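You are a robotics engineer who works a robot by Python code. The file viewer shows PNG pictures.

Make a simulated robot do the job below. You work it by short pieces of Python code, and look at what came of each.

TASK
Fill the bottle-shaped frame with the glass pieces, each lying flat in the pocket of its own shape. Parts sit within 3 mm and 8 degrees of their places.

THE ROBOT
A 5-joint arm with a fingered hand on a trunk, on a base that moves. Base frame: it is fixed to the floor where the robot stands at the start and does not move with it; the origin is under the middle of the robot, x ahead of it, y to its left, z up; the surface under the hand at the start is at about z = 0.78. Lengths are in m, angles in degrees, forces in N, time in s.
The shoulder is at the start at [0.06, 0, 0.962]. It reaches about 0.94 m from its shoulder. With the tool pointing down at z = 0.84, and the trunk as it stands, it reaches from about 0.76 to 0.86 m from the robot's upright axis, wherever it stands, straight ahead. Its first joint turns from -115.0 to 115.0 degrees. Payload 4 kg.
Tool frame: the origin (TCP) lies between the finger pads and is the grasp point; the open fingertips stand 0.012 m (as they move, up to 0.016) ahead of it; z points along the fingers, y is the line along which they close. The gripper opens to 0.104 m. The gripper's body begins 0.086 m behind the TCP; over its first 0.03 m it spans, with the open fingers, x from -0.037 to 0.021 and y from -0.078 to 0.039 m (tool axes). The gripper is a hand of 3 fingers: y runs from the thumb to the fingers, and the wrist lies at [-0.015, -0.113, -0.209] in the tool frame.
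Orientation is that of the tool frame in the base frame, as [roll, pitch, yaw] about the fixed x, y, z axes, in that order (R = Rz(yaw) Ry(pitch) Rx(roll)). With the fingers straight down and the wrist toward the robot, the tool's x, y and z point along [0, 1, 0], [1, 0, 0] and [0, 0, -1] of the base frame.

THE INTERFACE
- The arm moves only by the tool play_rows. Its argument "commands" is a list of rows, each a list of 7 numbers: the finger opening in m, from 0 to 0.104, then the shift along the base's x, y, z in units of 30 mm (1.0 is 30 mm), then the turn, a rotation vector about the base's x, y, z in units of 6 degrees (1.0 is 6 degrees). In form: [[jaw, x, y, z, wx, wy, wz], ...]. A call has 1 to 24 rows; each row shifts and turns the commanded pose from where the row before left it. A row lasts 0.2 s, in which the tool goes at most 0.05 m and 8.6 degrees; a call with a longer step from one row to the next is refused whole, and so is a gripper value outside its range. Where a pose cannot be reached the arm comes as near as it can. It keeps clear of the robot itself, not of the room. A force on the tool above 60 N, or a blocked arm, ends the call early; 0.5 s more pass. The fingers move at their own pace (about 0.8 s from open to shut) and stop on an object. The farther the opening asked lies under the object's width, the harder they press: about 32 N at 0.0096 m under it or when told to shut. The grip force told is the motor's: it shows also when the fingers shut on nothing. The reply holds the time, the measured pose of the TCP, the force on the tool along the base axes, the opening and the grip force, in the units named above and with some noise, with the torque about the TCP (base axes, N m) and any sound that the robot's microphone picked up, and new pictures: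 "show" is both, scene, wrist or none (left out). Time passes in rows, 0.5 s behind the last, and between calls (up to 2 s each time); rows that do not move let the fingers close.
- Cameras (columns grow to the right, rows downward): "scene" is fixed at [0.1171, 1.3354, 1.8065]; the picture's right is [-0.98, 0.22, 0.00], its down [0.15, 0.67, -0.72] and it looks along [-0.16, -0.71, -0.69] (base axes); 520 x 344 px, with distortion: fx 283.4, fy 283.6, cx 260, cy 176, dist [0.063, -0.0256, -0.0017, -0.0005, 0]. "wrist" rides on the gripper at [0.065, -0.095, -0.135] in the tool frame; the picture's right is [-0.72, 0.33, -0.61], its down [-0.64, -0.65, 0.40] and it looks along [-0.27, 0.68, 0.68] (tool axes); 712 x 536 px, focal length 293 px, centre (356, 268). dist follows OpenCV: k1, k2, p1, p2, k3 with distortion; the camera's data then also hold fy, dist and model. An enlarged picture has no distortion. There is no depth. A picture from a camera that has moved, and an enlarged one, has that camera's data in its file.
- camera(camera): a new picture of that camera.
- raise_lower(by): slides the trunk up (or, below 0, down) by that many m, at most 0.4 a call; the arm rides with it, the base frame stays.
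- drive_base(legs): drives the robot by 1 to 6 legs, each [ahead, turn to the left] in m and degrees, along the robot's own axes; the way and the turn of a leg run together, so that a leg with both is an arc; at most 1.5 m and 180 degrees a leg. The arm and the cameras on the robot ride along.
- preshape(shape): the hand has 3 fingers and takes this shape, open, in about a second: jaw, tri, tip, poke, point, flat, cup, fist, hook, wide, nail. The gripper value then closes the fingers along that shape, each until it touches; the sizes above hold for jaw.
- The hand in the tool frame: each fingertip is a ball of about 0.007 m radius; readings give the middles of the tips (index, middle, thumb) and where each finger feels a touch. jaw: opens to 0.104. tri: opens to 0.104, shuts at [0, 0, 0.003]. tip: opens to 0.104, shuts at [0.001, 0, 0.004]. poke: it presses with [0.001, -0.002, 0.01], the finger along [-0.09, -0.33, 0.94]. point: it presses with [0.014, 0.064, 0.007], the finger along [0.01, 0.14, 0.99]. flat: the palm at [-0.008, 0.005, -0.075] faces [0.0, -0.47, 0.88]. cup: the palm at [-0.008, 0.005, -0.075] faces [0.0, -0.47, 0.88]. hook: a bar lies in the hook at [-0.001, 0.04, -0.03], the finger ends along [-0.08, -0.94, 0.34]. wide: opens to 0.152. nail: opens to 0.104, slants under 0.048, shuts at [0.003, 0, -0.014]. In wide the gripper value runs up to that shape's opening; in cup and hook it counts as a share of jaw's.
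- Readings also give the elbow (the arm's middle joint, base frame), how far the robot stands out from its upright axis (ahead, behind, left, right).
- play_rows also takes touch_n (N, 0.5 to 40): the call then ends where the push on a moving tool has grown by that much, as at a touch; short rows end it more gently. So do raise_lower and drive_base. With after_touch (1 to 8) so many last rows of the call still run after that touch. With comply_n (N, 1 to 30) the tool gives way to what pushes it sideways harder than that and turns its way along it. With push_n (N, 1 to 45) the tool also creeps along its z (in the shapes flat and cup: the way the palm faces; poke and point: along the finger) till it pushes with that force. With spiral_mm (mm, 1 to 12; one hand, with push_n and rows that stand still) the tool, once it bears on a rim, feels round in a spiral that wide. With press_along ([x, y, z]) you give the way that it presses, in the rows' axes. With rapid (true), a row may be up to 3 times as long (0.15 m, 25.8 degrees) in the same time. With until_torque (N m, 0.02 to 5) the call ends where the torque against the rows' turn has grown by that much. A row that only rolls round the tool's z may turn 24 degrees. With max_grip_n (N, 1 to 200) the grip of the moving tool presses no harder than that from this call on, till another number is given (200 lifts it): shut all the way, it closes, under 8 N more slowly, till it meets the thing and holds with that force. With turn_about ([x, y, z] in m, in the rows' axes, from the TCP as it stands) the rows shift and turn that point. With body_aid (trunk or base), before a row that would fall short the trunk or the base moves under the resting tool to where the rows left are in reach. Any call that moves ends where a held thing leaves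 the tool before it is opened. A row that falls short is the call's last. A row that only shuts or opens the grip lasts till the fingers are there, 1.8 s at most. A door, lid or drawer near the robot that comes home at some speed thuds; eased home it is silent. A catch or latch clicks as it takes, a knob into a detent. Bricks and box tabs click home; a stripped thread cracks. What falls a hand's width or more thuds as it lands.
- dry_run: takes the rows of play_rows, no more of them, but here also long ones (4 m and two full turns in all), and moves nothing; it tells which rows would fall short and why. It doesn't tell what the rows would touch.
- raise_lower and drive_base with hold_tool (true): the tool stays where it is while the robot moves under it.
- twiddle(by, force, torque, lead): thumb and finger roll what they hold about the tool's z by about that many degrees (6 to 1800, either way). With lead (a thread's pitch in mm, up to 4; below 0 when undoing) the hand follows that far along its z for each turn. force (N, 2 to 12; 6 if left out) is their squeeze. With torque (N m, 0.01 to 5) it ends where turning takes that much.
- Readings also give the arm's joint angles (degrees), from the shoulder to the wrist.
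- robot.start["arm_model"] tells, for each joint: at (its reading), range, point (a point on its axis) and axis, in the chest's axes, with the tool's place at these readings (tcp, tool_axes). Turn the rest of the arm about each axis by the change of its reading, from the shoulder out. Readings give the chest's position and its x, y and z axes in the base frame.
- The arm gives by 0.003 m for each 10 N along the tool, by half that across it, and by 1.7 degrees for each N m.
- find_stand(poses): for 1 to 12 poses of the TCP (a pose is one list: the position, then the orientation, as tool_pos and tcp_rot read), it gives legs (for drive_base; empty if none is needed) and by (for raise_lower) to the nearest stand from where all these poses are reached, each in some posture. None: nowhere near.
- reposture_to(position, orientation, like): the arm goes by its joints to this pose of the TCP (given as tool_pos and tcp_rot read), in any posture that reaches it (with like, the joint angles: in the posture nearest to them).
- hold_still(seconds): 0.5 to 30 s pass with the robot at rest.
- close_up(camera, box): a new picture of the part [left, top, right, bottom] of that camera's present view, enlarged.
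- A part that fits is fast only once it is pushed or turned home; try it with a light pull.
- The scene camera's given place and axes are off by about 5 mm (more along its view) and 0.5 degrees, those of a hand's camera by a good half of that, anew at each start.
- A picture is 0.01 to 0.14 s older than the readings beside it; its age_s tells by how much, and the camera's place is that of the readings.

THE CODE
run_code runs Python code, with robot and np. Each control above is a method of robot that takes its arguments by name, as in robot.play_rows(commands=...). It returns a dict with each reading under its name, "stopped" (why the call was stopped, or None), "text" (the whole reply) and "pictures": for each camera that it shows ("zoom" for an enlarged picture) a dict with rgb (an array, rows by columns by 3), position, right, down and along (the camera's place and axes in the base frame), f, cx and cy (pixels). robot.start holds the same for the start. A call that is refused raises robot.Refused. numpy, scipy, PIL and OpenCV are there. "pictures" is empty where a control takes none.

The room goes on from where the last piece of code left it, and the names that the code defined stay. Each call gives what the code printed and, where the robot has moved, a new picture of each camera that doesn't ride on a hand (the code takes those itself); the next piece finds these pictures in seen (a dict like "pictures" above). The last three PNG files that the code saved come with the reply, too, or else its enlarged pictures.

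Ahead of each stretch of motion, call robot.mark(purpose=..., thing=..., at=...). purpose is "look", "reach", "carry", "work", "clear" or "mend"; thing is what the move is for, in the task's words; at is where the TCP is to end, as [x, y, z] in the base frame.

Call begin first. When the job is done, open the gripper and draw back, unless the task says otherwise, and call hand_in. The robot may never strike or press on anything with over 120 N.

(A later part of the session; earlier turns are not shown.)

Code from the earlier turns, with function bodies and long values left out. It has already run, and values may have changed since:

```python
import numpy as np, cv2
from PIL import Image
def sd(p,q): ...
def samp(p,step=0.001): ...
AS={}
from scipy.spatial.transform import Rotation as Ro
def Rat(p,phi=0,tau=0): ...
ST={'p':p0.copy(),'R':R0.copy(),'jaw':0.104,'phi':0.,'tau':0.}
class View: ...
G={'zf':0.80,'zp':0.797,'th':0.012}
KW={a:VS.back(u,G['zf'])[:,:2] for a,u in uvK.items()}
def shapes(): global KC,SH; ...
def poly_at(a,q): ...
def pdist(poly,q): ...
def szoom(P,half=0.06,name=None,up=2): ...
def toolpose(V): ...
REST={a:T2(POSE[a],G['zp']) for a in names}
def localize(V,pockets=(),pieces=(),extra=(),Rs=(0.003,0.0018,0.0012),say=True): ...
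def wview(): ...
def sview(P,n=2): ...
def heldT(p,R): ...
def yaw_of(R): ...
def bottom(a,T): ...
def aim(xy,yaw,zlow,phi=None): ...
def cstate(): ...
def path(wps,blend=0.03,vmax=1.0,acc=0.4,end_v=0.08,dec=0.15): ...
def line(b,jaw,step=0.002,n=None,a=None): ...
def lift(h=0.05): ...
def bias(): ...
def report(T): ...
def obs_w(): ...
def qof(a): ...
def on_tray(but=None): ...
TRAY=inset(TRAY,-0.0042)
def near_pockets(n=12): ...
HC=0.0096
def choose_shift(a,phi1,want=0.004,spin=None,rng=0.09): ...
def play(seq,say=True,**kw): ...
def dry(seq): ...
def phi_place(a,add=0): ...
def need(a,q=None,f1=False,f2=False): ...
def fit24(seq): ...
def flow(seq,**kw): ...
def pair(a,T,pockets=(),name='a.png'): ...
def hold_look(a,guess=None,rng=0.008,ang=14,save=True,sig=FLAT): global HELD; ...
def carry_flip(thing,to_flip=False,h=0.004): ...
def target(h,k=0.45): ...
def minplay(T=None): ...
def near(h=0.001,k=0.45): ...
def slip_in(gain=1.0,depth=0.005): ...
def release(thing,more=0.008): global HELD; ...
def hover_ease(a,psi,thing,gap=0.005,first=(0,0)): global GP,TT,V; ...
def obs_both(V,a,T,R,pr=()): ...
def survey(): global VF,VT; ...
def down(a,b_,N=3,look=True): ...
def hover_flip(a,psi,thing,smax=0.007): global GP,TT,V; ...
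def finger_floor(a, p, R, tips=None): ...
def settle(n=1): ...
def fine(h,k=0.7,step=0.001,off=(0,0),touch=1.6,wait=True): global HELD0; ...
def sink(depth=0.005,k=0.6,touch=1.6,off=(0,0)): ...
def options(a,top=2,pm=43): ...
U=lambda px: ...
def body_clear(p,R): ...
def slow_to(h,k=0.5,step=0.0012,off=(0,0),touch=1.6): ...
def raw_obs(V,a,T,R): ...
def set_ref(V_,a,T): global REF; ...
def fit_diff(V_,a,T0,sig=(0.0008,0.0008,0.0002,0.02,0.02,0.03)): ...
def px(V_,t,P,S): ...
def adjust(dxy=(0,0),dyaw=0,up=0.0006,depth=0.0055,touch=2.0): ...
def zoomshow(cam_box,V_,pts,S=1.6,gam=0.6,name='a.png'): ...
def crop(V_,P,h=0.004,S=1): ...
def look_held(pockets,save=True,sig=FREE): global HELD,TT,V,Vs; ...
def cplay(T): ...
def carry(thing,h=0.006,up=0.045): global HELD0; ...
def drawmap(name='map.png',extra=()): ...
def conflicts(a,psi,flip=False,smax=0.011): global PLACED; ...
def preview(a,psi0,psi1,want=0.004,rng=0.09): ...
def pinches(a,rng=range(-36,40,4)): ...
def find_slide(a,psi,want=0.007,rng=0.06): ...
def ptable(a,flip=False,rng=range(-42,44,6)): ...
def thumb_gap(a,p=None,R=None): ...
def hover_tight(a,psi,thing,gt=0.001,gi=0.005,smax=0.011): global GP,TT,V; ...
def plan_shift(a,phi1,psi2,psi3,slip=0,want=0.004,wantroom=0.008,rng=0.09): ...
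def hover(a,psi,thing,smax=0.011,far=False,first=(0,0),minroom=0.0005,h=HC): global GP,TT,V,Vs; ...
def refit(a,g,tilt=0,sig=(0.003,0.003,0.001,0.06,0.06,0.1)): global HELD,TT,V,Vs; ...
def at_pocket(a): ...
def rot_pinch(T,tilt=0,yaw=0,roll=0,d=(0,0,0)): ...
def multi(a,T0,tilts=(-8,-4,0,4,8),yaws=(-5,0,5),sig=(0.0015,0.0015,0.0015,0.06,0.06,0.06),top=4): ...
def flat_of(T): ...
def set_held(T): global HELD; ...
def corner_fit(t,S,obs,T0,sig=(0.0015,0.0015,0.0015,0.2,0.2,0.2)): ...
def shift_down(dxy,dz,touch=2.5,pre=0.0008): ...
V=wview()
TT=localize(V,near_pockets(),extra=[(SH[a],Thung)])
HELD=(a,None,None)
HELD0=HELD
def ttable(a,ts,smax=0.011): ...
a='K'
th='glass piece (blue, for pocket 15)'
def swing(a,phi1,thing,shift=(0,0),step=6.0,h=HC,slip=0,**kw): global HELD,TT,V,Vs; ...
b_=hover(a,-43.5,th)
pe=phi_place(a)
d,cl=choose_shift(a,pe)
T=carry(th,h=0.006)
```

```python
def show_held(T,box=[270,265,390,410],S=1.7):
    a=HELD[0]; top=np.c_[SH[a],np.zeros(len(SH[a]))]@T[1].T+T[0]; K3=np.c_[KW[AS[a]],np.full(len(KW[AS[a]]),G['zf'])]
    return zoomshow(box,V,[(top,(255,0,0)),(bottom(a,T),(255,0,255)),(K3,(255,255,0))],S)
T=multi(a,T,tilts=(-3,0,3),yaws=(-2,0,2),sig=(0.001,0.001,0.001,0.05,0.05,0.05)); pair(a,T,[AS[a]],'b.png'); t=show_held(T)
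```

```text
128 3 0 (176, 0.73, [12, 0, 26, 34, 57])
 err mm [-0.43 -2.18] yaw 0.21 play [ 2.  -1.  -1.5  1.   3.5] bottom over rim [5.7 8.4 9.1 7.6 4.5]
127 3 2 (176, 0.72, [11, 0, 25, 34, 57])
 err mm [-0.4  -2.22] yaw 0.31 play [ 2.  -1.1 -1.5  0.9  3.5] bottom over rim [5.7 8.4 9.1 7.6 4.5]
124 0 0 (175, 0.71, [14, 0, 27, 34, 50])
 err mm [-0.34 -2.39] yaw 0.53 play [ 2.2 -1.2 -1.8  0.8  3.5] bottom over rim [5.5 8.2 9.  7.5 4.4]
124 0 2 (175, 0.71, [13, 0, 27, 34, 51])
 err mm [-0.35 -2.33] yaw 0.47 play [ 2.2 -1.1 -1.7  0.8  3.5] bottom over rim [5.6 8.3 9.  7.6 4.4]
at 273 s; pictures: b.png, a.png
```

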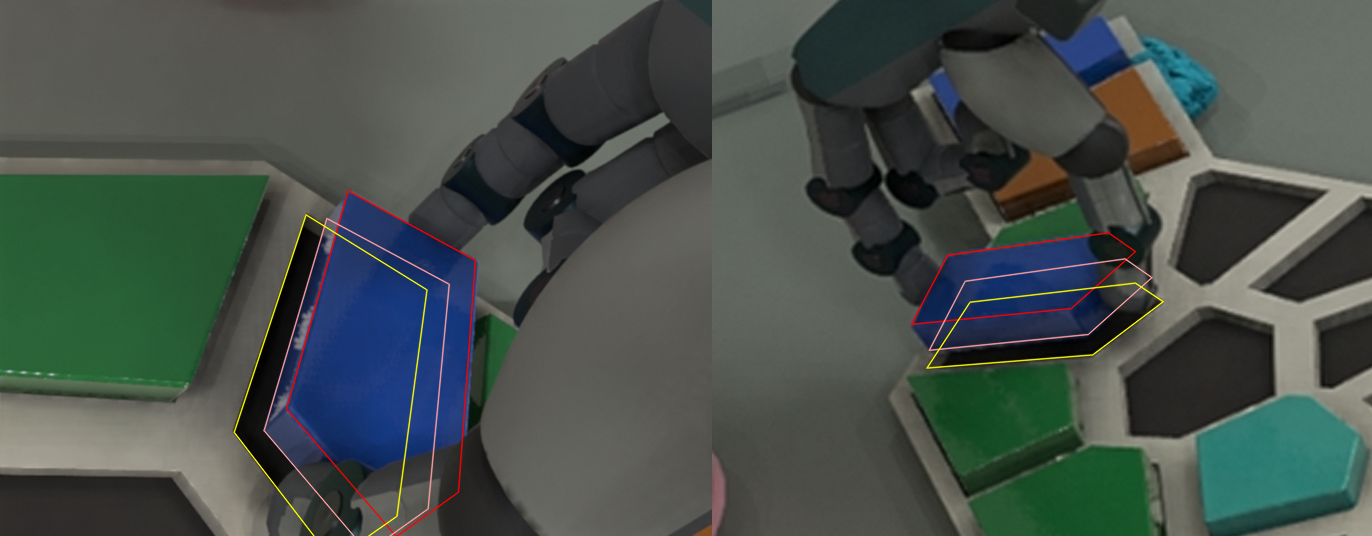

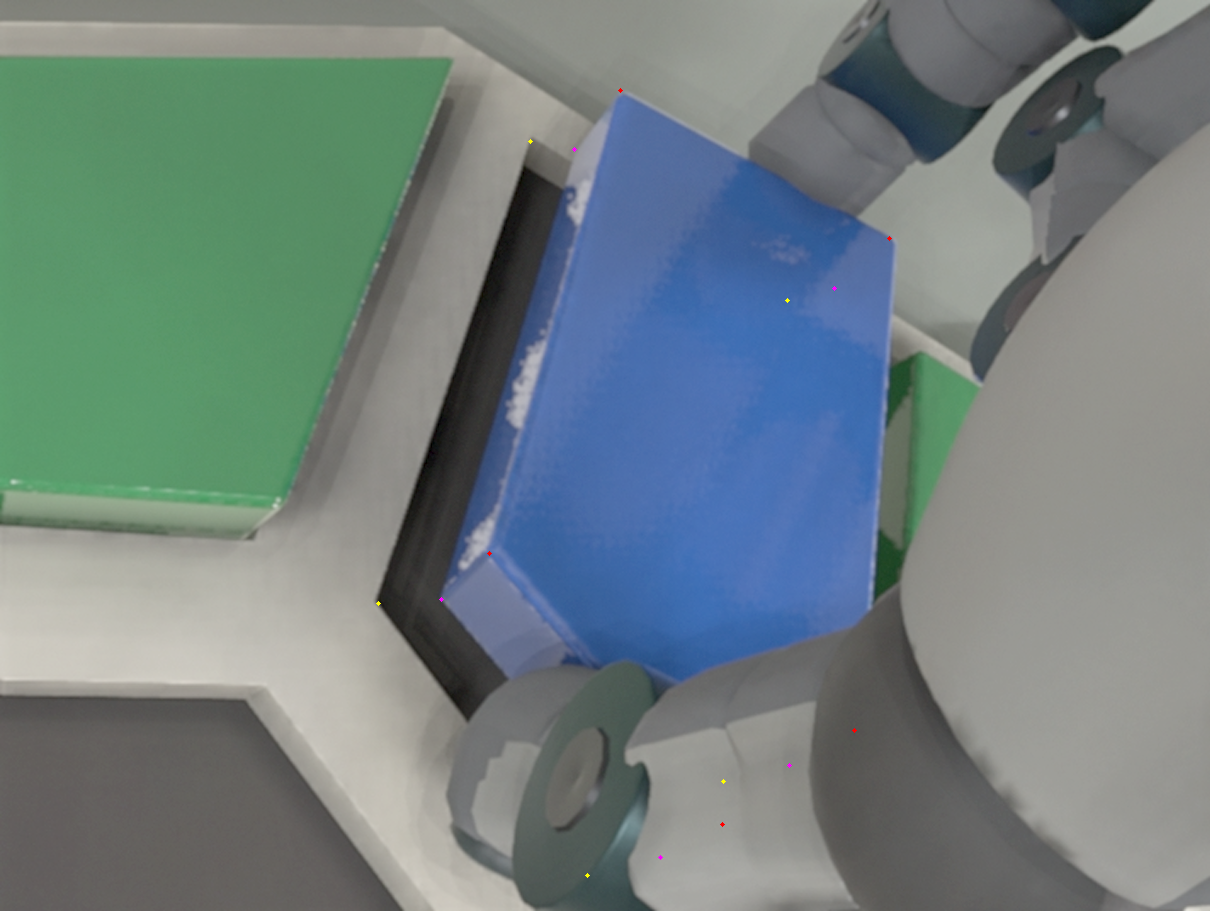

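```python
def accept(T):
    global HELD0
    set_held(T); HELD0=HELD; print(' ref',set_ref(V,HELD[0],T))
accept(T); T=shift_down([0.0003,0.0013],0.003)
```

```text
ref [(2, np.float64(0.0), 39), (3, np.float64(0.0), 30), (4, np.float64(-0.01195472007580531), 45)]
t 274.7 p [0.7699, -0.0605, 0.8139] beta -15.42 phi 6.70 tau -0.20 F [0.6, 0.7, -1.2] w 0.0532 g 3.8 stop None
[[-0.0005, 0.0282, 0.0048], None, [-0.0021, -0.0291, 0.0021]]
 settled by [-0.1  0.  -0.2] [[-0.0003, 0.033, 0.004], [-0.009, -0.0032, -0.0554], [-0.0007, -0.0345, 0.0035]] [[-0.0013, 0.0282, 0.0039], None, [-0.0016, -0.0295, 0.0021]]
 loc n 236 in 0.96 true-read mm [ 1.47 -1.8   0.73] deg [ 0.11 -0.23 -0.07]
 edges (no., z, n, mm since pick): [(2, np.float64(0.0), 24, -0.01), (3, np.float64(0.0), 18, -0.01), (4, np.float64(-0.01195472007580531), 16, 0.01)] in 0.95
 since pick: mm [-0.09 -0.09  0.04] deg [-0.3  0.3 -0.3]
 err mm [ 0.06 -0.57] yaw 0.52 play [1.4 0.3 0.  0.8 1.7] bottom over rim [2.  4.5 5.3 4.  1.1]
 flat: err mm [-0.05 -0.93] yaw 0.52 play [ 1.5  0.2 -0.2  0.8  1.7] bottom over rim [1.1 1.1 1.1 1.1 1.1]
 corners (play to its two walls, height): [([1.4, 2.1], 2.0), ([0.3, 1.7], 4.5), ([0.0, 0.5], 5.3), ([0.4, 0.8], 4.0), ([1.1, 1.7], 1.1)]
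 bias [-0.001   0.0027  0.0003 -0.1485  0.2065] fingers may sink [(4.6, 'frame'), (2.5, 'frame')]
at 275 s; pictures: scene, a.png
```

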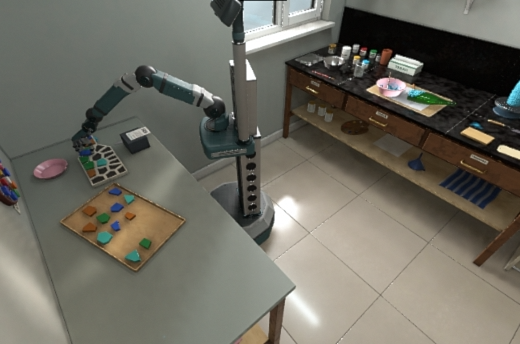

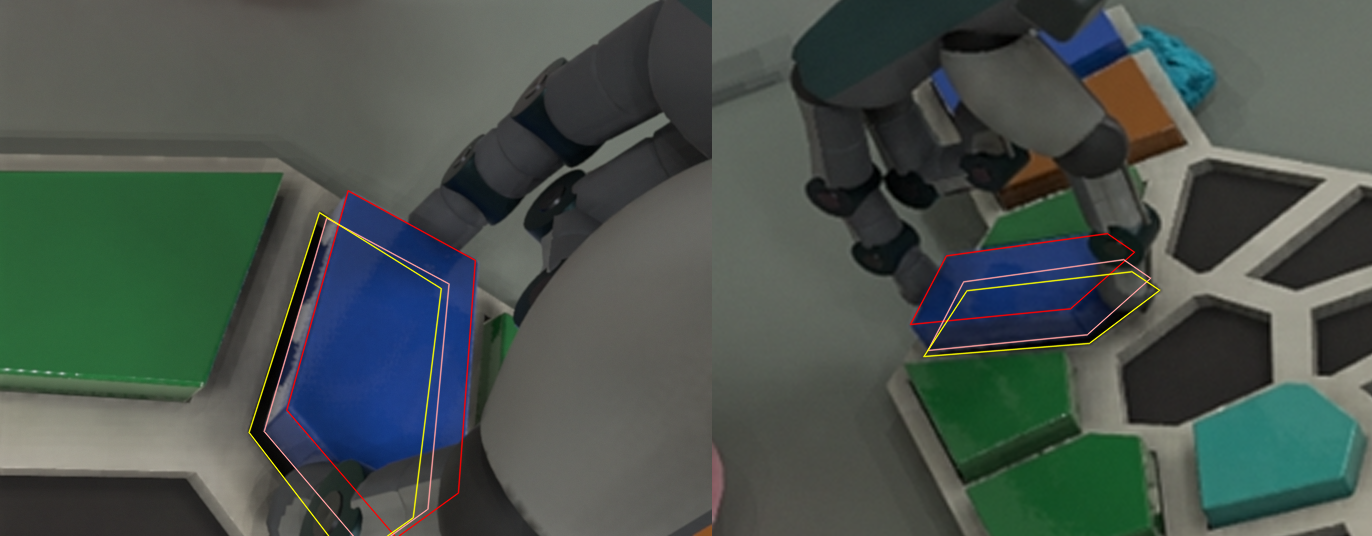

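```python
T=shift_down([0.0,0.0008],0.0038,touch=3,pre=0.0005); print(ST['r'].get('mean force'))
```

```text
t 277.0 p [0.7693, -0.0602, 0.8098] beta -15.41 phi 6.70 tau -0.10 F [-0.5, 0.0, 1.5] w 0.0533 g 3.8 stop None
[[0.0003, 0.0275, 0.0038], None, [-0.0052, -0.0336, 0.006]]
 settled by [-0.3 -0.2  0. ] [[-0.0003, 0.033, 0.004], [-0.009, -0.0032, -0.0554], [-0.0003, -0.0348, 0.0033]] [[-0.0001, 0.0283, 0.0042], None, [-0.0049, -0.0325, 0.0056]]
 loc n 223 in 0.95 true-read mm [ 1.82 -1.5   0.48] deg [-0.06 -0.14 -0.1 ]
 edges (no., z, n, mm since pick): [(2, np.float64(0.0), 24, 0.21), (3, np.float64(0.0), 18, -0.32)] in 1.00
 since pick: mm [-0.16 -0.14  0.  ] deg [ 0.1 -1.  -0.5]
 err mm [-0.6  -0.43] yaw 0.82 play [ 0.8 -0.2  0.   1.4  1.6] bottom over rim [-2.2  1.1  1.9 -0.1 -3.8]
 flat: err mm [-0.79 -0.93] yaw 0.82 play [ 0.8 -0.5 -0.3  1.4  1.6] bottom over rim [-3.8 -3.8 -3.8 -3.8 -3.8]
 corners (play to its two walls, height): [([0.8, 2.2], -2.2), ([-0.2, 1.2], 1.1), ([0.0, 0.0], 1.9), ([0.6, 1.4], -0.1), ([1.6, 1.9], -3.8)]
 bias [-0.0005  0.0031  0.0006  0.0381 -0.0324] fingers may sink [(0.3, 'frame'), (-1.3, 'frame')]
[-0.43, -0.21, 1.85]
at 278 s; pictures: scene, a.png
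```

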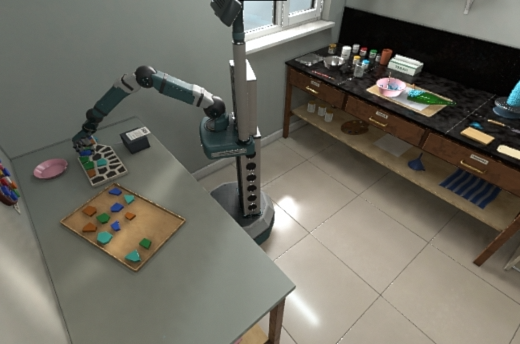

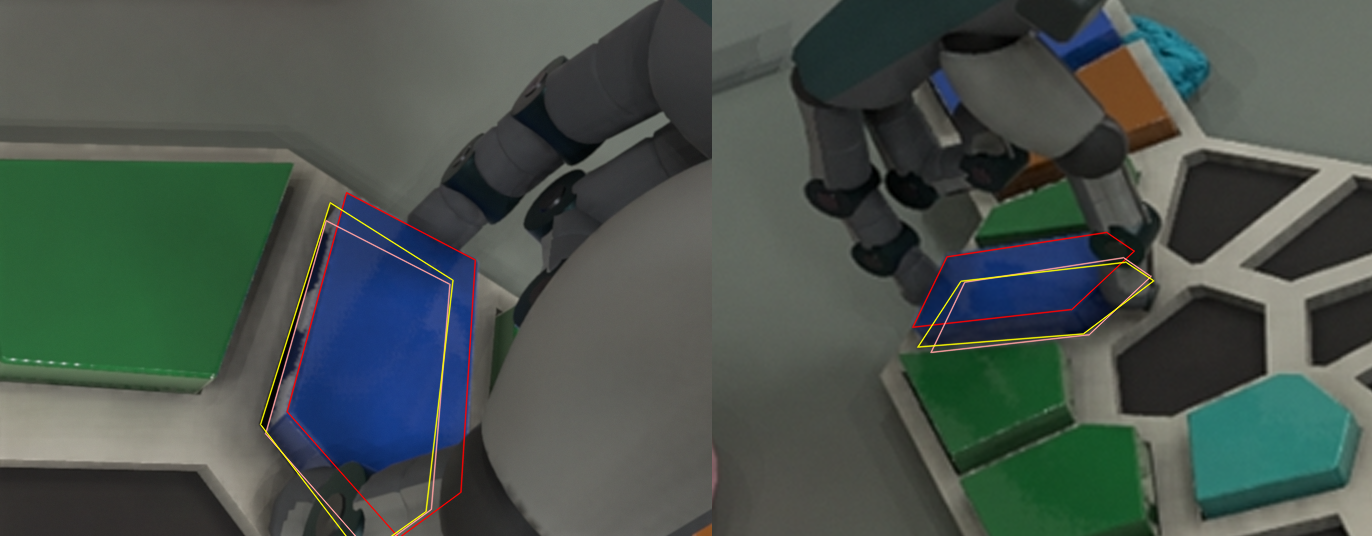

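```python
def slide_in(dxy,up=0.0005,dyaw=0,touch=3.5):
    a=HELD[0]; T=heldT(*TT); cb=(T[0]+T[1]@[0,0,-G['th']*0.75]); z=bottom(a,T)[:,2].min(); y=yaw_of(T[1])
    d=aim(cb[:2]+dxy,y+dyaw,z)-aim(cb[:2],y,z); d[4]=0; d[2]=up
    r=play(line(cstate()+d,0,n=3),touch_n=touch); print(r.get('touch')); settle()
    T=look_held(near_pockets()); print(' flat:',end=''); report(flat_of(T)); cplay(T); print(' bias',bias().round(4),'fingers may sink',finger_floor(a,*TT),ST['r'].get('mean force')); return T
T=slide_in([0.0007,0.0012],dyaw=-0.6)
```

```text
t 278.3 p [0.7698, -0.0599, 0.8101] beta -15.94 phi 7.10 tau -0.30 F [-0.4, -0.8, 1.3] w 0.0526 g 4.4 stop None
[[-0.0005, 0.0276, 0.0035], None, [-0.0035, -0.0321, 0.0063]]
 settled by [ 0.7 -1.1  1.8] [[-0.0003, 0.033, 0.004], [-0.009, -0.0032, -0.0554], [0.0, -0.0349, 0.003]] [[-0.0003, 0.0279, 0.0039], None, [-0.0047, -0.032, 0.0059]]
 loc n 220 in 0.92 true-read mm [ 1.27 -0.36 -0.9 ] deg [ 0.07 -0.07  0.01]
 edges (no., z, n, mm since pick): [(2, np.float64(0.0), 24, -0.02), (3, np.float64(0.0), 18, -0.18)] in 1.00
 since pick: mm [ 0.04 -0.14  0.08] deg [-0.2 -0.7 -0.2]
 err mm [0.54 0.43] yaw -0.05 play [1.2 1.5 1.2 0.6 0.9] bottom over rim [-1.7  1.1  2.   0.8 -2.5]
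 flat: err mm [0.43 0.02] yaw -0.05 play [1.3 1.3 1.  0.6 0.9] bottom over rim [-2.5 -2.5 -2.5 -2.5 -2.5]
 corners (play to its two walls, height): [([0.9, 1.3], -1.7), ([1.2, 1.5], 1.1), ([1.3, 1.5], 2.0), ([0.6, 1.2], 0.8), ([0.6, 1.0], -2.5)]
 bias [-8.000e-04  3.600e-03  4.000e-04  5.050e-02  4.539e-01] fingers may sink [(1.3, 'frame'), (-0.5, 'frame')] [-0.61, -0.63, 0.96]
at 279 s; pictures: scene, a.png
```

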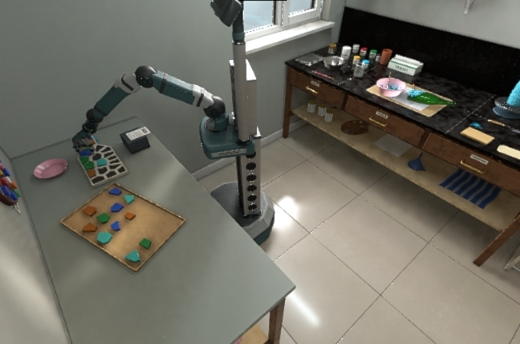

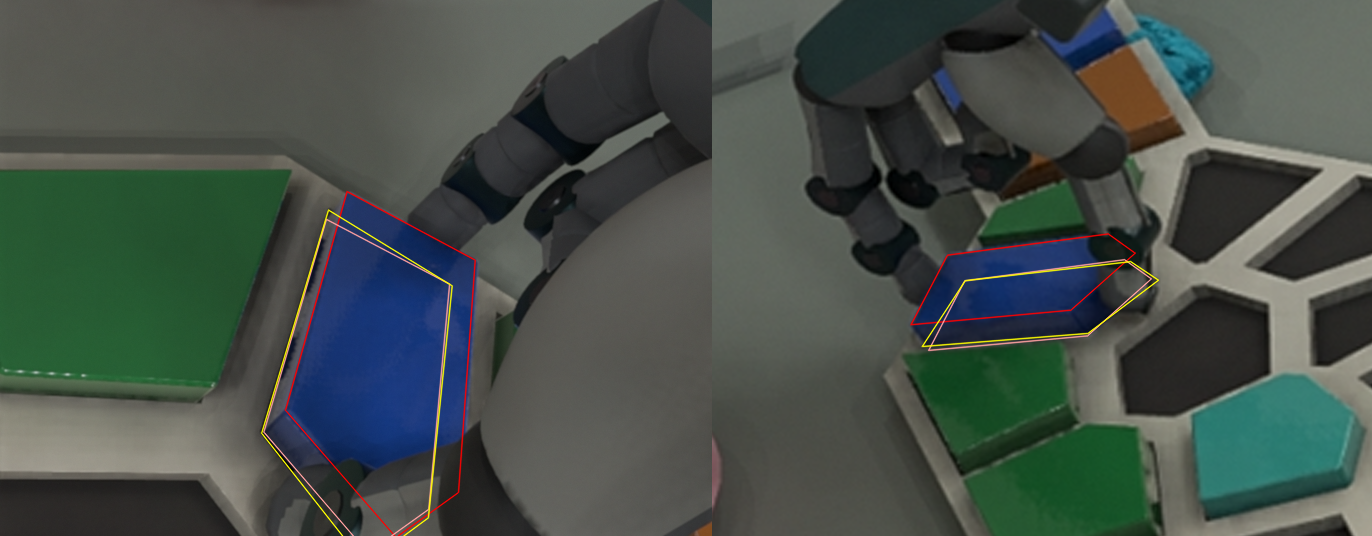

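```python
release(th,more=0.007)
```

```text
t 279.6 p [0.7707, -0.0607, 0.8119] beta -15.85 phi 7.30 tau -0.40 F [0.1, 0.1, 0.2] w 0.0589 g 0.1 stop None
[None, None, [-0.0054, -0.0408, 0.0108]]
 loc n 238 in 0.90 true-read mm [ 1.18 -0.57 -0.88] deg [-0.13 -0.2  -0.13]
 seat K None d mm [ 0.4 -0.2] yaw -0.1 top over rim [7.7 7.8 7.9 8.  7.8] (149, 0.76, [6, 0, 24, 32, 51])
 seat K 180 d mm [ 0.9 -0.6] yaw -1.0 top over rim [8.1 8.9 8.9 7.5 6.8] (100, 0.95, [7, 0, 30, 33, 25])
at 280 s; pictures: scene, a.png
```

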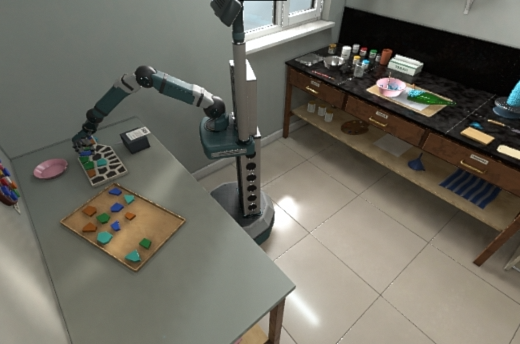

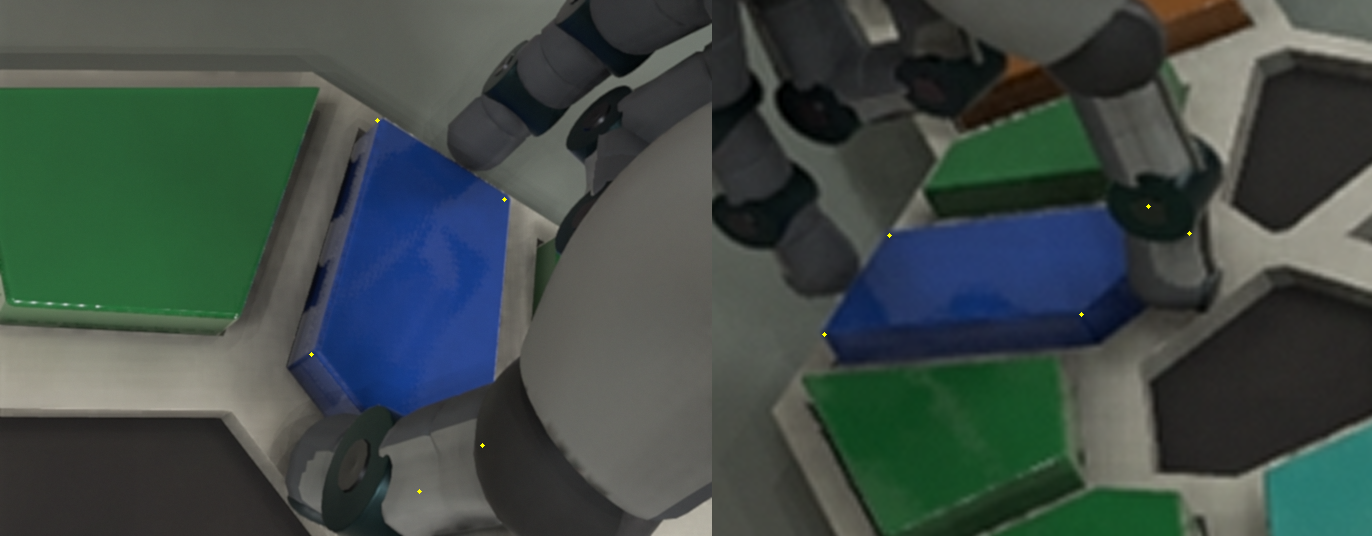

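```python
survey(); print(need('J'),need('M')); pinches('J',range(-36,40,6)); print(); pinches('M',range(-36,40,6))
z=szoom(np.r_[qof('J')[:2],0.79],0.03); S=2.2
im=cv2.resize(z['rgb'],None,fx=S,fy=S,interpolation=cv2.INTER_CUBIC); Vz=View([z],'scene')
for zz,c in ((G['floor'],(255,255,0)),(G['floor']+0.012,(255,0,0))):
    P=samp(TRAY,0.005); 
    for u in px(Vz,z,np.c_[P,np.full(len(P),zz)],S): cv2.circle(im,(int(round(u[0])),int(round(u[1]))),2,c,-1)
Image.fromarray(im).save('a.png')
```

```text
survey: doubtful [('L', 'placed', 0.5, (21, 1.0, [8, 0, 0, 13]))] frame edges 849 median off mm 0.15
10.204359912415896 9.406283818572405
-36 ang 5 s 2 corner 0 w 56 [(5.2, 'rim'), (9.9, 'H')] ['t:O* 0.1']
-30 ang 35 s -6 corner 7 w 49 [(8.3, 'rim'), (3.7, 'H')] ['t:C -2.3']
-24 ang 29 s -9 corner 7 w 45 [(7.7, 'rim'), (4.7, 'H')] ['t:C -2.4']
-18 ang 26 s 4 corner 5 w 49 [(0.6, 'rim'), (4.8, 'H')] ['t:C -2.5']
-12 ang 19 s 3 corner 8 w 46 [(0.5, 'rim'), (4.4, 'H')] ['t:C -2.6']
-6 ang 13 s 0 corner 8 w 45 [(0.4, 'rim'), (5.2, 'H')] ['t:C -2.6']
0 ang 7 s 0 corner 11 w 44 [(0.5, 'rim'), (5.6, 'H')] ['t:C -2.7']
6 ang 3 s 0 corner 14 w 44 [(0.7, 'rim'), (6.1, 'H')] ['t:C -2.7']
12 ang 10 s 0 corner 12 w 44 [(1.0, 'rim'), (6.4, 'H')] ['t:C -2.7']
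18 ang 16 s 0 corner 8 w 46 [(1.4, 'rim'), (6.8, 'H')] ['t:C -2.7']
24 ang 23 s 2 corner 7 w 48 [(2.1, 'rim'), (6.7, 'H')] ['t:C -2.7']
30 ang 28 s 4 corner 5 w 50 [(2.9, 'rim'), (6.6, 'H')] ['t:D -3.0']
36 ang 31 s -9 corner 7 w 47 [(2.7, 'rim'), (15.3, 'H')] 

-36 ang 6 s -10 corner 0 w 48 [(0.6, 'rim'), (13.9, 'N')] ['t:D -3.1']
-30 ang 34 s 0 corner 13 w 39 [(2.2, 'rim'), (17.3, 'N')] ['t:D -3.1']
-24 ang 28 s 0 corner 16 w 37 [(2.6, 'rim'), (16.4, 'N')] ['t:D -3.1']
-18 ang 21 s 0 corner 18 w 37 [(3.0, 'rim'), (15.4, 'N')] ['t:D -3.0']
-12 ang 20 s 0 corner 15 w 37 [(3.4, 'rim'), (14.3, 'N')] ['t:D -3.0']
-6 ang 27 s 0 corner 11 w 37 [(3.9, 'rim'), (13.0, 'N')] ['t:D -2.9']
0 ang 33 s 0 corner 8 w 39 [(4.5, 'rim'), (11.5, 'N')] ['t:D -2.8']
6 ang 3 s -7 corner 0 w 45 [(3.6, 'rim'), (7.5, 'N')] []
12 ang 10 s -3 corner 0 w 46 [(5.3, 'rim'), (7.5, 'N')] []
18 ang 17 s 0 corner 0 w 47 [(6.8, 'rim'), (7.6, 'N')] []
24 ang 39 s -7 corner 8 w 39 [(6.2, 'rim'), (18.3, 'N')] []
30 ang 32 s -3 corner 7 w 42 [(8.3, 'rim'), (17.4, 'N')] []
36 ang 3 s 10 corner 0 w 52 [(16.4, 'rim'), (7.9, 'N')]
at 280 s; pictures: a.png
```

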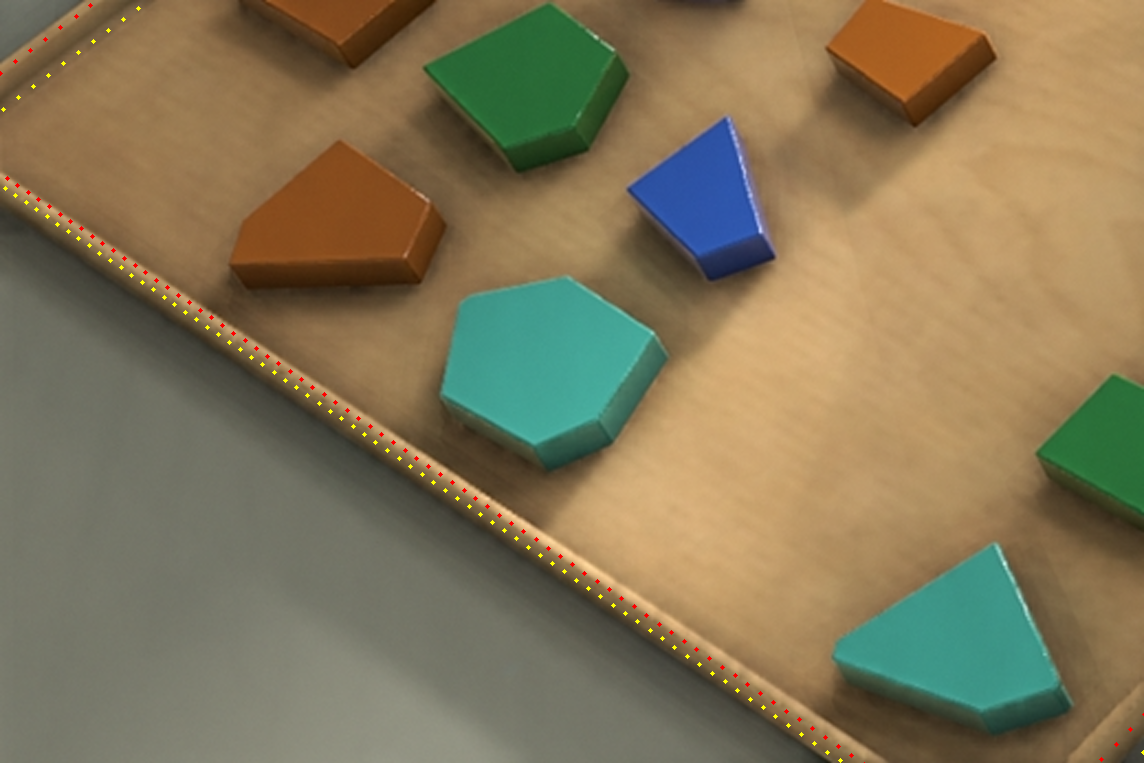

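```python
def tip_gaps(a):
    p,R=TT; P=poly_at(a,qof(a)); out=[]
    for nm,t in zip(('index','thumb'),ST['r']['fingertips'][::2]):
        c=(p+R@np.array(t))[:2]; nb=min([(pdist(poly_at(b,qof(b)),c),b) for b in on_tray(a)]+[(-sd(TRAY,c[None])[0],'rim')])
        out.append('%s: piece %.1f, %s %.1f'%(nm,pdist(P,c)*1000,nb[1],nb[0]*1000))
    print(out)
a='J'; th='glass piece (teal, for pocket 12)'
b_=hover_tight(a,6,th,gt=0.0035,gi=0.0); tip_gaps(a); Vs=sview(TT[0]); pair(a,REST[a]); print(ST['r']['fingertips'])
```

```text
J phi -4.5 w 0.0439 ang 3 s 0.000 [(0.7, 'rim'), (2.6, 'H')]
t 284.0 p [0.594, 0.5219, 0.8101] beta 49.32 phi -4.40 tau -0.20 F [-0.2, -0.1, 0.2] w 0.0465 g 0.0 stop None
 settled by [-0.1 -0.1  0.4] [[0.0004, 0.0305, 0.0045], [-0.0097, -0.0046, -0.0469], [0.0, -0.0321, 0.0031]] None
 loc n 259 in 0.98 true-read mm [-0.6   1.32 -0.14] deg [-0.03 -0.15  0.08]
 bias [ 0.0004  0.001   0.0029 -0.0048  0.2735]
 fit J p [0.5947 0.5248 0.7983] yaw 36.46 tilt x -0.01 y -0.00 (161, 0.98, [34, 36, 16, 33, 23, 16])
 piece moved [ 0.1  0.1 -0. ]
 thumb centre to piece, to rim, index centre to piece [12.3 73.9  6.4]
['index: piece 6.4, rim 11.4', 'thumb: piece 12.3, H 12.8']
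[[0.0004, 0.0305, 0.0045], [-0.0097, -0.0046, -0.0469], [0.0, -0.0321, 0.0031]]
at 285 s; pictures: scene, a.png
```

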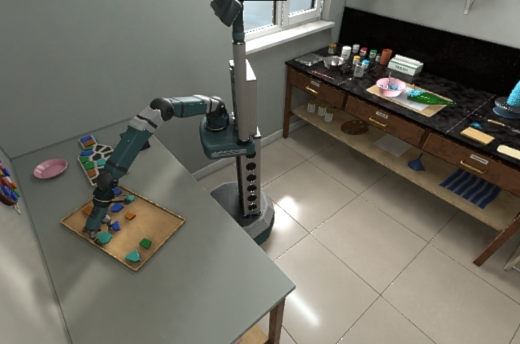

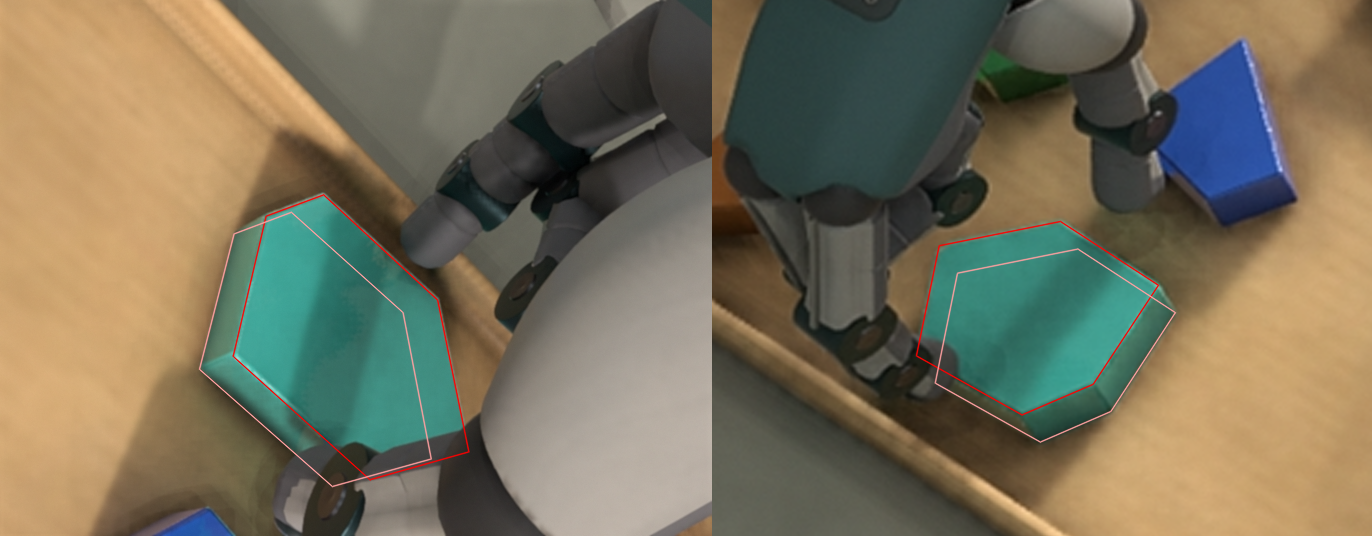

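```python
bb=b_.copy(); bb[2]*=1.2; down(a,bb,N=4); pe=phi_place(a); print(pe); d,cl=choose_shift(a,pe,want=0.002)
```

```text
t 285.6 p [0.5932, 0.5243, 0.8009] beta 49.32 phi -4.40 tau -0.20 F [0.1, -0.5, 0.0] w 0.0471 g 0.0 stop None
t 286.7 p [0.5947, 0.5251, 0.801] beta 49.51 phi -4.30 tau -0.20 F [-0.8, 0.7, 0.1] w 0.0412 g 4.1 stop None
[[-0.0005, 0.027, 0.0044], [-0.0097, -0.0041, -0.0526], [0.0004, -0.0287, 0.0034]] [[0.0001, 0.0222, 0.0048], None, [0.0001, -0.0224, 0.0031]]
 loc n 245 in 0.97 true-read mm [-1.08 -0.17 -0.94] deg [ 0.07 -0.1  -0.1 ]
 fit J p [0.5929 0.5228 0.7983] yaw 36.08 tilt x -0.00 y -0.00 (144, 0.92, [34, 23, 11, 27, 21, 16])
  score 0.65
 in hand mm [-0.8 -2.1  1.8] tips over floor [9.5, 10.1] need 10.8 bias [ 3.000e-04 -2.000e-04  1.800e-03 -2.102e-01  3.147e-01]
-12.190559043542859
 slide mm [0. 0.] clear 0.0035 margin 0.0015
at 287 s; pictures: scene, a.png
```

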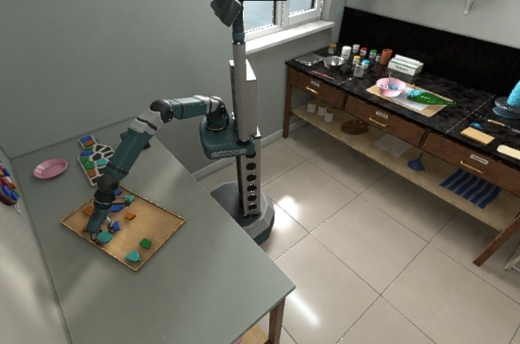

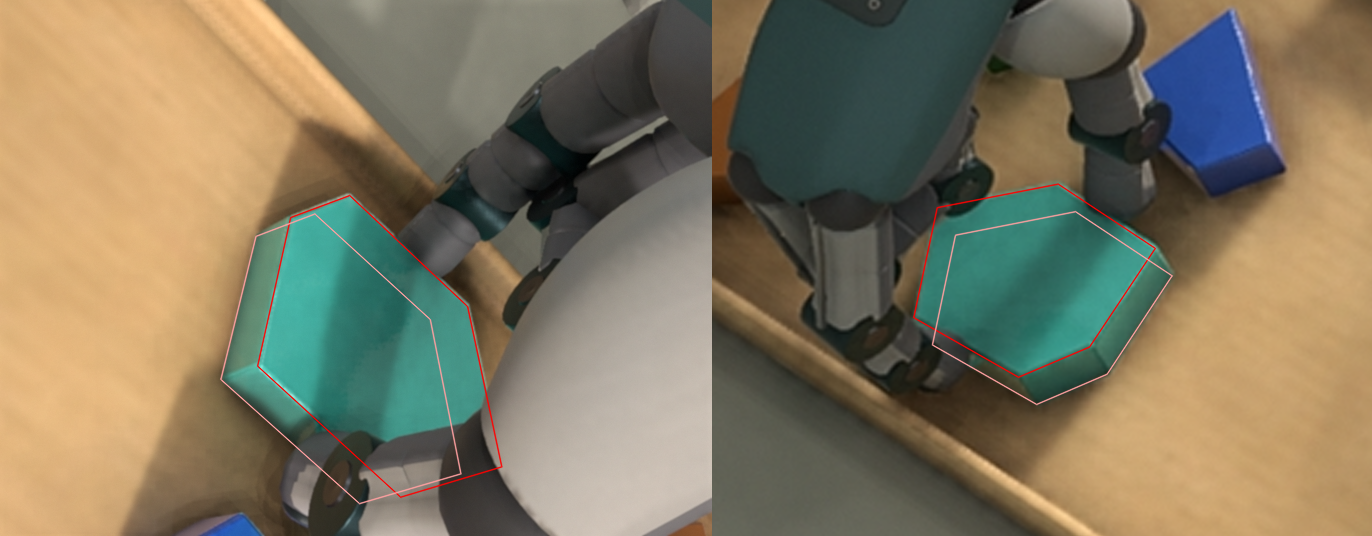

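```python
swing(a,pe-1.5,th,np.array([-0.001,-0.001]),h=HC+0.0005); print(phi_place(a)); at_pocket(a)
```

```text
t 288.2 p [0.5918, 0.5223, 0.8014] beta 61.80 phi -13.80 tau -0.39 F [0.2, 0.4, -0.2] w 0.0413 g 4.1 stop None
[[-0.0005, 0.027, 0.0044], [-0.0091, -0.0032, -0.0556], [0.0004, -0.0287, 0.0034]] [[-0.0003, 0.0224, 0.004], None, [-0.0003, -0.0231, 0.0031]]
 loc n 251 in 0.90 true-read mm [0.47 0.99 0.11] deg [ 0.2  -0.11  0.  ]
 fit p [0.5921 0.5213 0.8004] yaw 49.10 tilt x -1.80 y -2.74 (120, 0.92, [33, 24, 2, 13, 22, 16]) [110, 98, 109, 109] turned 13.1 of 12.3
 in hand mm [-0.5 -1.9  1.2] tips over floor [11.3, 11.5] bottom [0.3 1.  3.1 4.2 2.9 0.7] need -2.3
-11.679117804535753
at pocket [  0.7162  -0.0243   0.8132 -11.8907  -0.9001] [-0.   0.2  1.1  1.6  1.1  0.2] [(1.4, 'R'), (1.1, 'frame')]
at 288 s; pictures: scene, a.png
```

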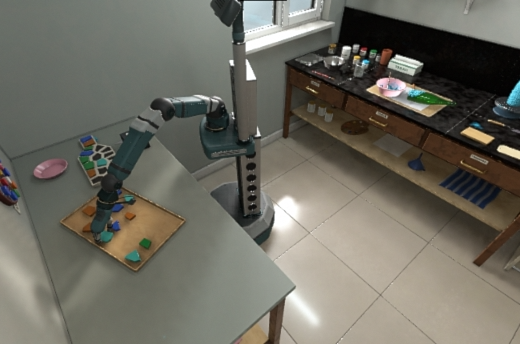

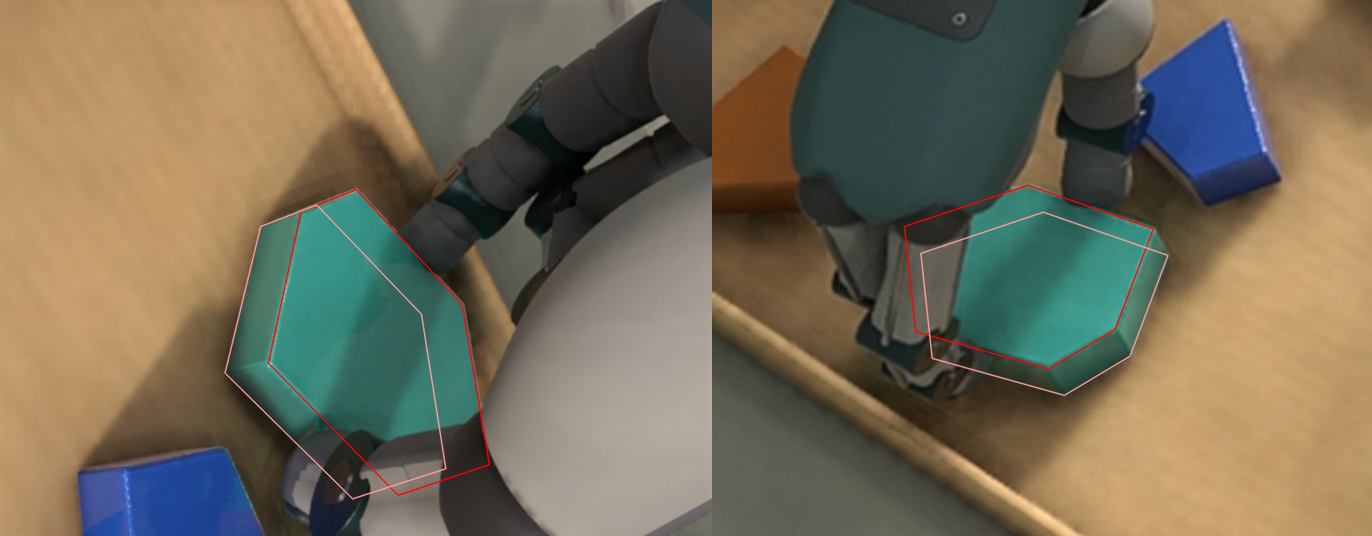

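```python
def look_abs(tilts=(-6,-3,0,3,6),yaws=(-2,2),T0=None):
    global V,Vs,TT
    a=HELD[0]; V=wview(); Tg=heldT(*toolpose(V)); TT=localize(V,near_pockets(),(),extra=[(SH[a],Tg)]); Vs=sview(TT[0]); T0=heldT(*TT)
    T=multi(a,T0,tilts=tilts,yaws=yaws,sig=(0.001,0.001,0.001,0.05,0.05,0.05),top=3)
    print(' moved in hand mm',((T[0]-T0[0])*1000).round(1),'deg',np.degrees(Ro.from_matrix(TT[1].T@T[1]@T0[1].T@TT[1]).as_rotvec()).round(1))
    print(' flat:',end=''); report(flat_of(T)); cplay(T); accept(T); pair(a,T,[AS[a]],'b.png'); show_held(T); print(' bias',bias().round(4),'fingers may sink',finger_floor(a,*TT)); return T
def carry(thing,h=0.006,up=0.045,b0=None):
    a=HELD[0]; x=aim(KC[AS[a]],0,G['zf']+h); R=Rat(x[:3],x[3],x[4]); print('at pocket phi %.1f tau %.1f tilt %.1f'%(x[3],x[4],np.degrees(np.arccos(heldT(x[:3],R)[1][2,2]))),body_clear(x[:3]-[0,0,h+0.002],R),finger_floor(a,x[:3]-[0,0,h],R))
    x=x+(np.array([-0.0011,0.0019,0.0008,0.1,0.3]) if b0 is None else np.array(b0)); robot.mark(purpose='carry',thing=thing,at=[float(x[0]),float(x[1]),float(x[2]-h-0.003)]); REST.pop(a,None)
    r=flow(path([lift(up),(x[0],x[1],x[2]+0.032,x[3],x[4],0),(*x,0)],blend=[0.025,0.025],end_v=0.05,dec=0.12))
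    if r['stopped']: raise RuntimeError('stopped')
    settle(); return look_abs()
T=carry(th,h=0.006)
```

```text
at pocket phi -11.9 tau -0.9 tilt 1.4 {'box': 0.094, 'wall': 0.249, 'floor': 0.026} [(1.4, 'R'), (1.1, 'frame')]
t 292.4 p [0.7143, -0.0239, 0.8173] beta 12.73 phi -12.00 tau -1.08 F [0.6, -0.2, -0.6] w 0.0419 g 3.3 stop None
 settled by [0.1 0.1 0.3] [[-0.0005, 0.027, 0.0044], [-0.0091, -0.0032, -0.0556], [0.0008, -0.0292, 0.0023]] [[-0.0005, 0.0217, 0.0036], None, [0.0003, -0.0225, 0.0025]]
 loc n 435 in 0.96 true-read mm [ 0.77 -0.88  0.9 ] deg [-0.01 -0.16 -0.  ]
136 -3 2 (174, 0.78, [49, 16, 9, 23, 27, 12])
 err mm [-0.26 -1.35] yaw -0.73 play [ 2.4  0.4 -0.6  0.1  1.2  2.7] bottom over rim [1.7 2.1 6.3 9.1 7.2 3. ]
136 -6 2 (176, 0.77, [50, 15, 9, 23, 27, 12])
 err mm [-0.25 -1.36] yaw -0.78 play [ 2.4  0.4 -0.6  0.1  1.2  2.7] bottom over rim [1.7 2.1 6.3 9.2 7.2 3. ]
135 -6 -2 (178, 0.76, [50, 13, 7, 25, 27, 14])
 err mm [-0.32 -1.37] yaw -1.26 play [ 2.3  0.1 -0.9  0.1  1.1  2.7] bottom over rim [1.6 2.1 6.5 9.4 7.2 2.8]
 moved in hand mm [ 0.4 -0.2 -1. ] deg [-0.9 -5.1  0.9]
 flat: err mm [-0.04 -1.85] yaw -0.73 play [ 2.4  0.4 -0.9 -0.2  1.2  2.7] bottom over rim [1.7 1.7 1.7 1.7 1.7 1.7]
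 corners (play to its two walls, height): [([2.7, 2.8], 1.7), ([0.9, 2.4], 2.1), ([-0.3, 0.4], 6.3), ([-0.6, 0.7], 9.1), ([0.1, 1.7], 7.2), ([1.2, 2.8], 3.0)]
 ref [(4, np.float64(0.0), 35), (0, np.float64(0.0), 26), (1, np.float64(-0.01195472007580531), 19), (3, np.float64(0.0), 20), (5, np.float64(0.0), 15), (0, np.float64(-0.01195472007580531), 28)]
 bias [-1.000e-04  2.300e-03  1.500e-03  2.564e-01  6.271e-01] fingers may sink [(7.5, 'R'), (7.2, 'frame')]
at 293 s; pictures: scene, b.png, a.png
```

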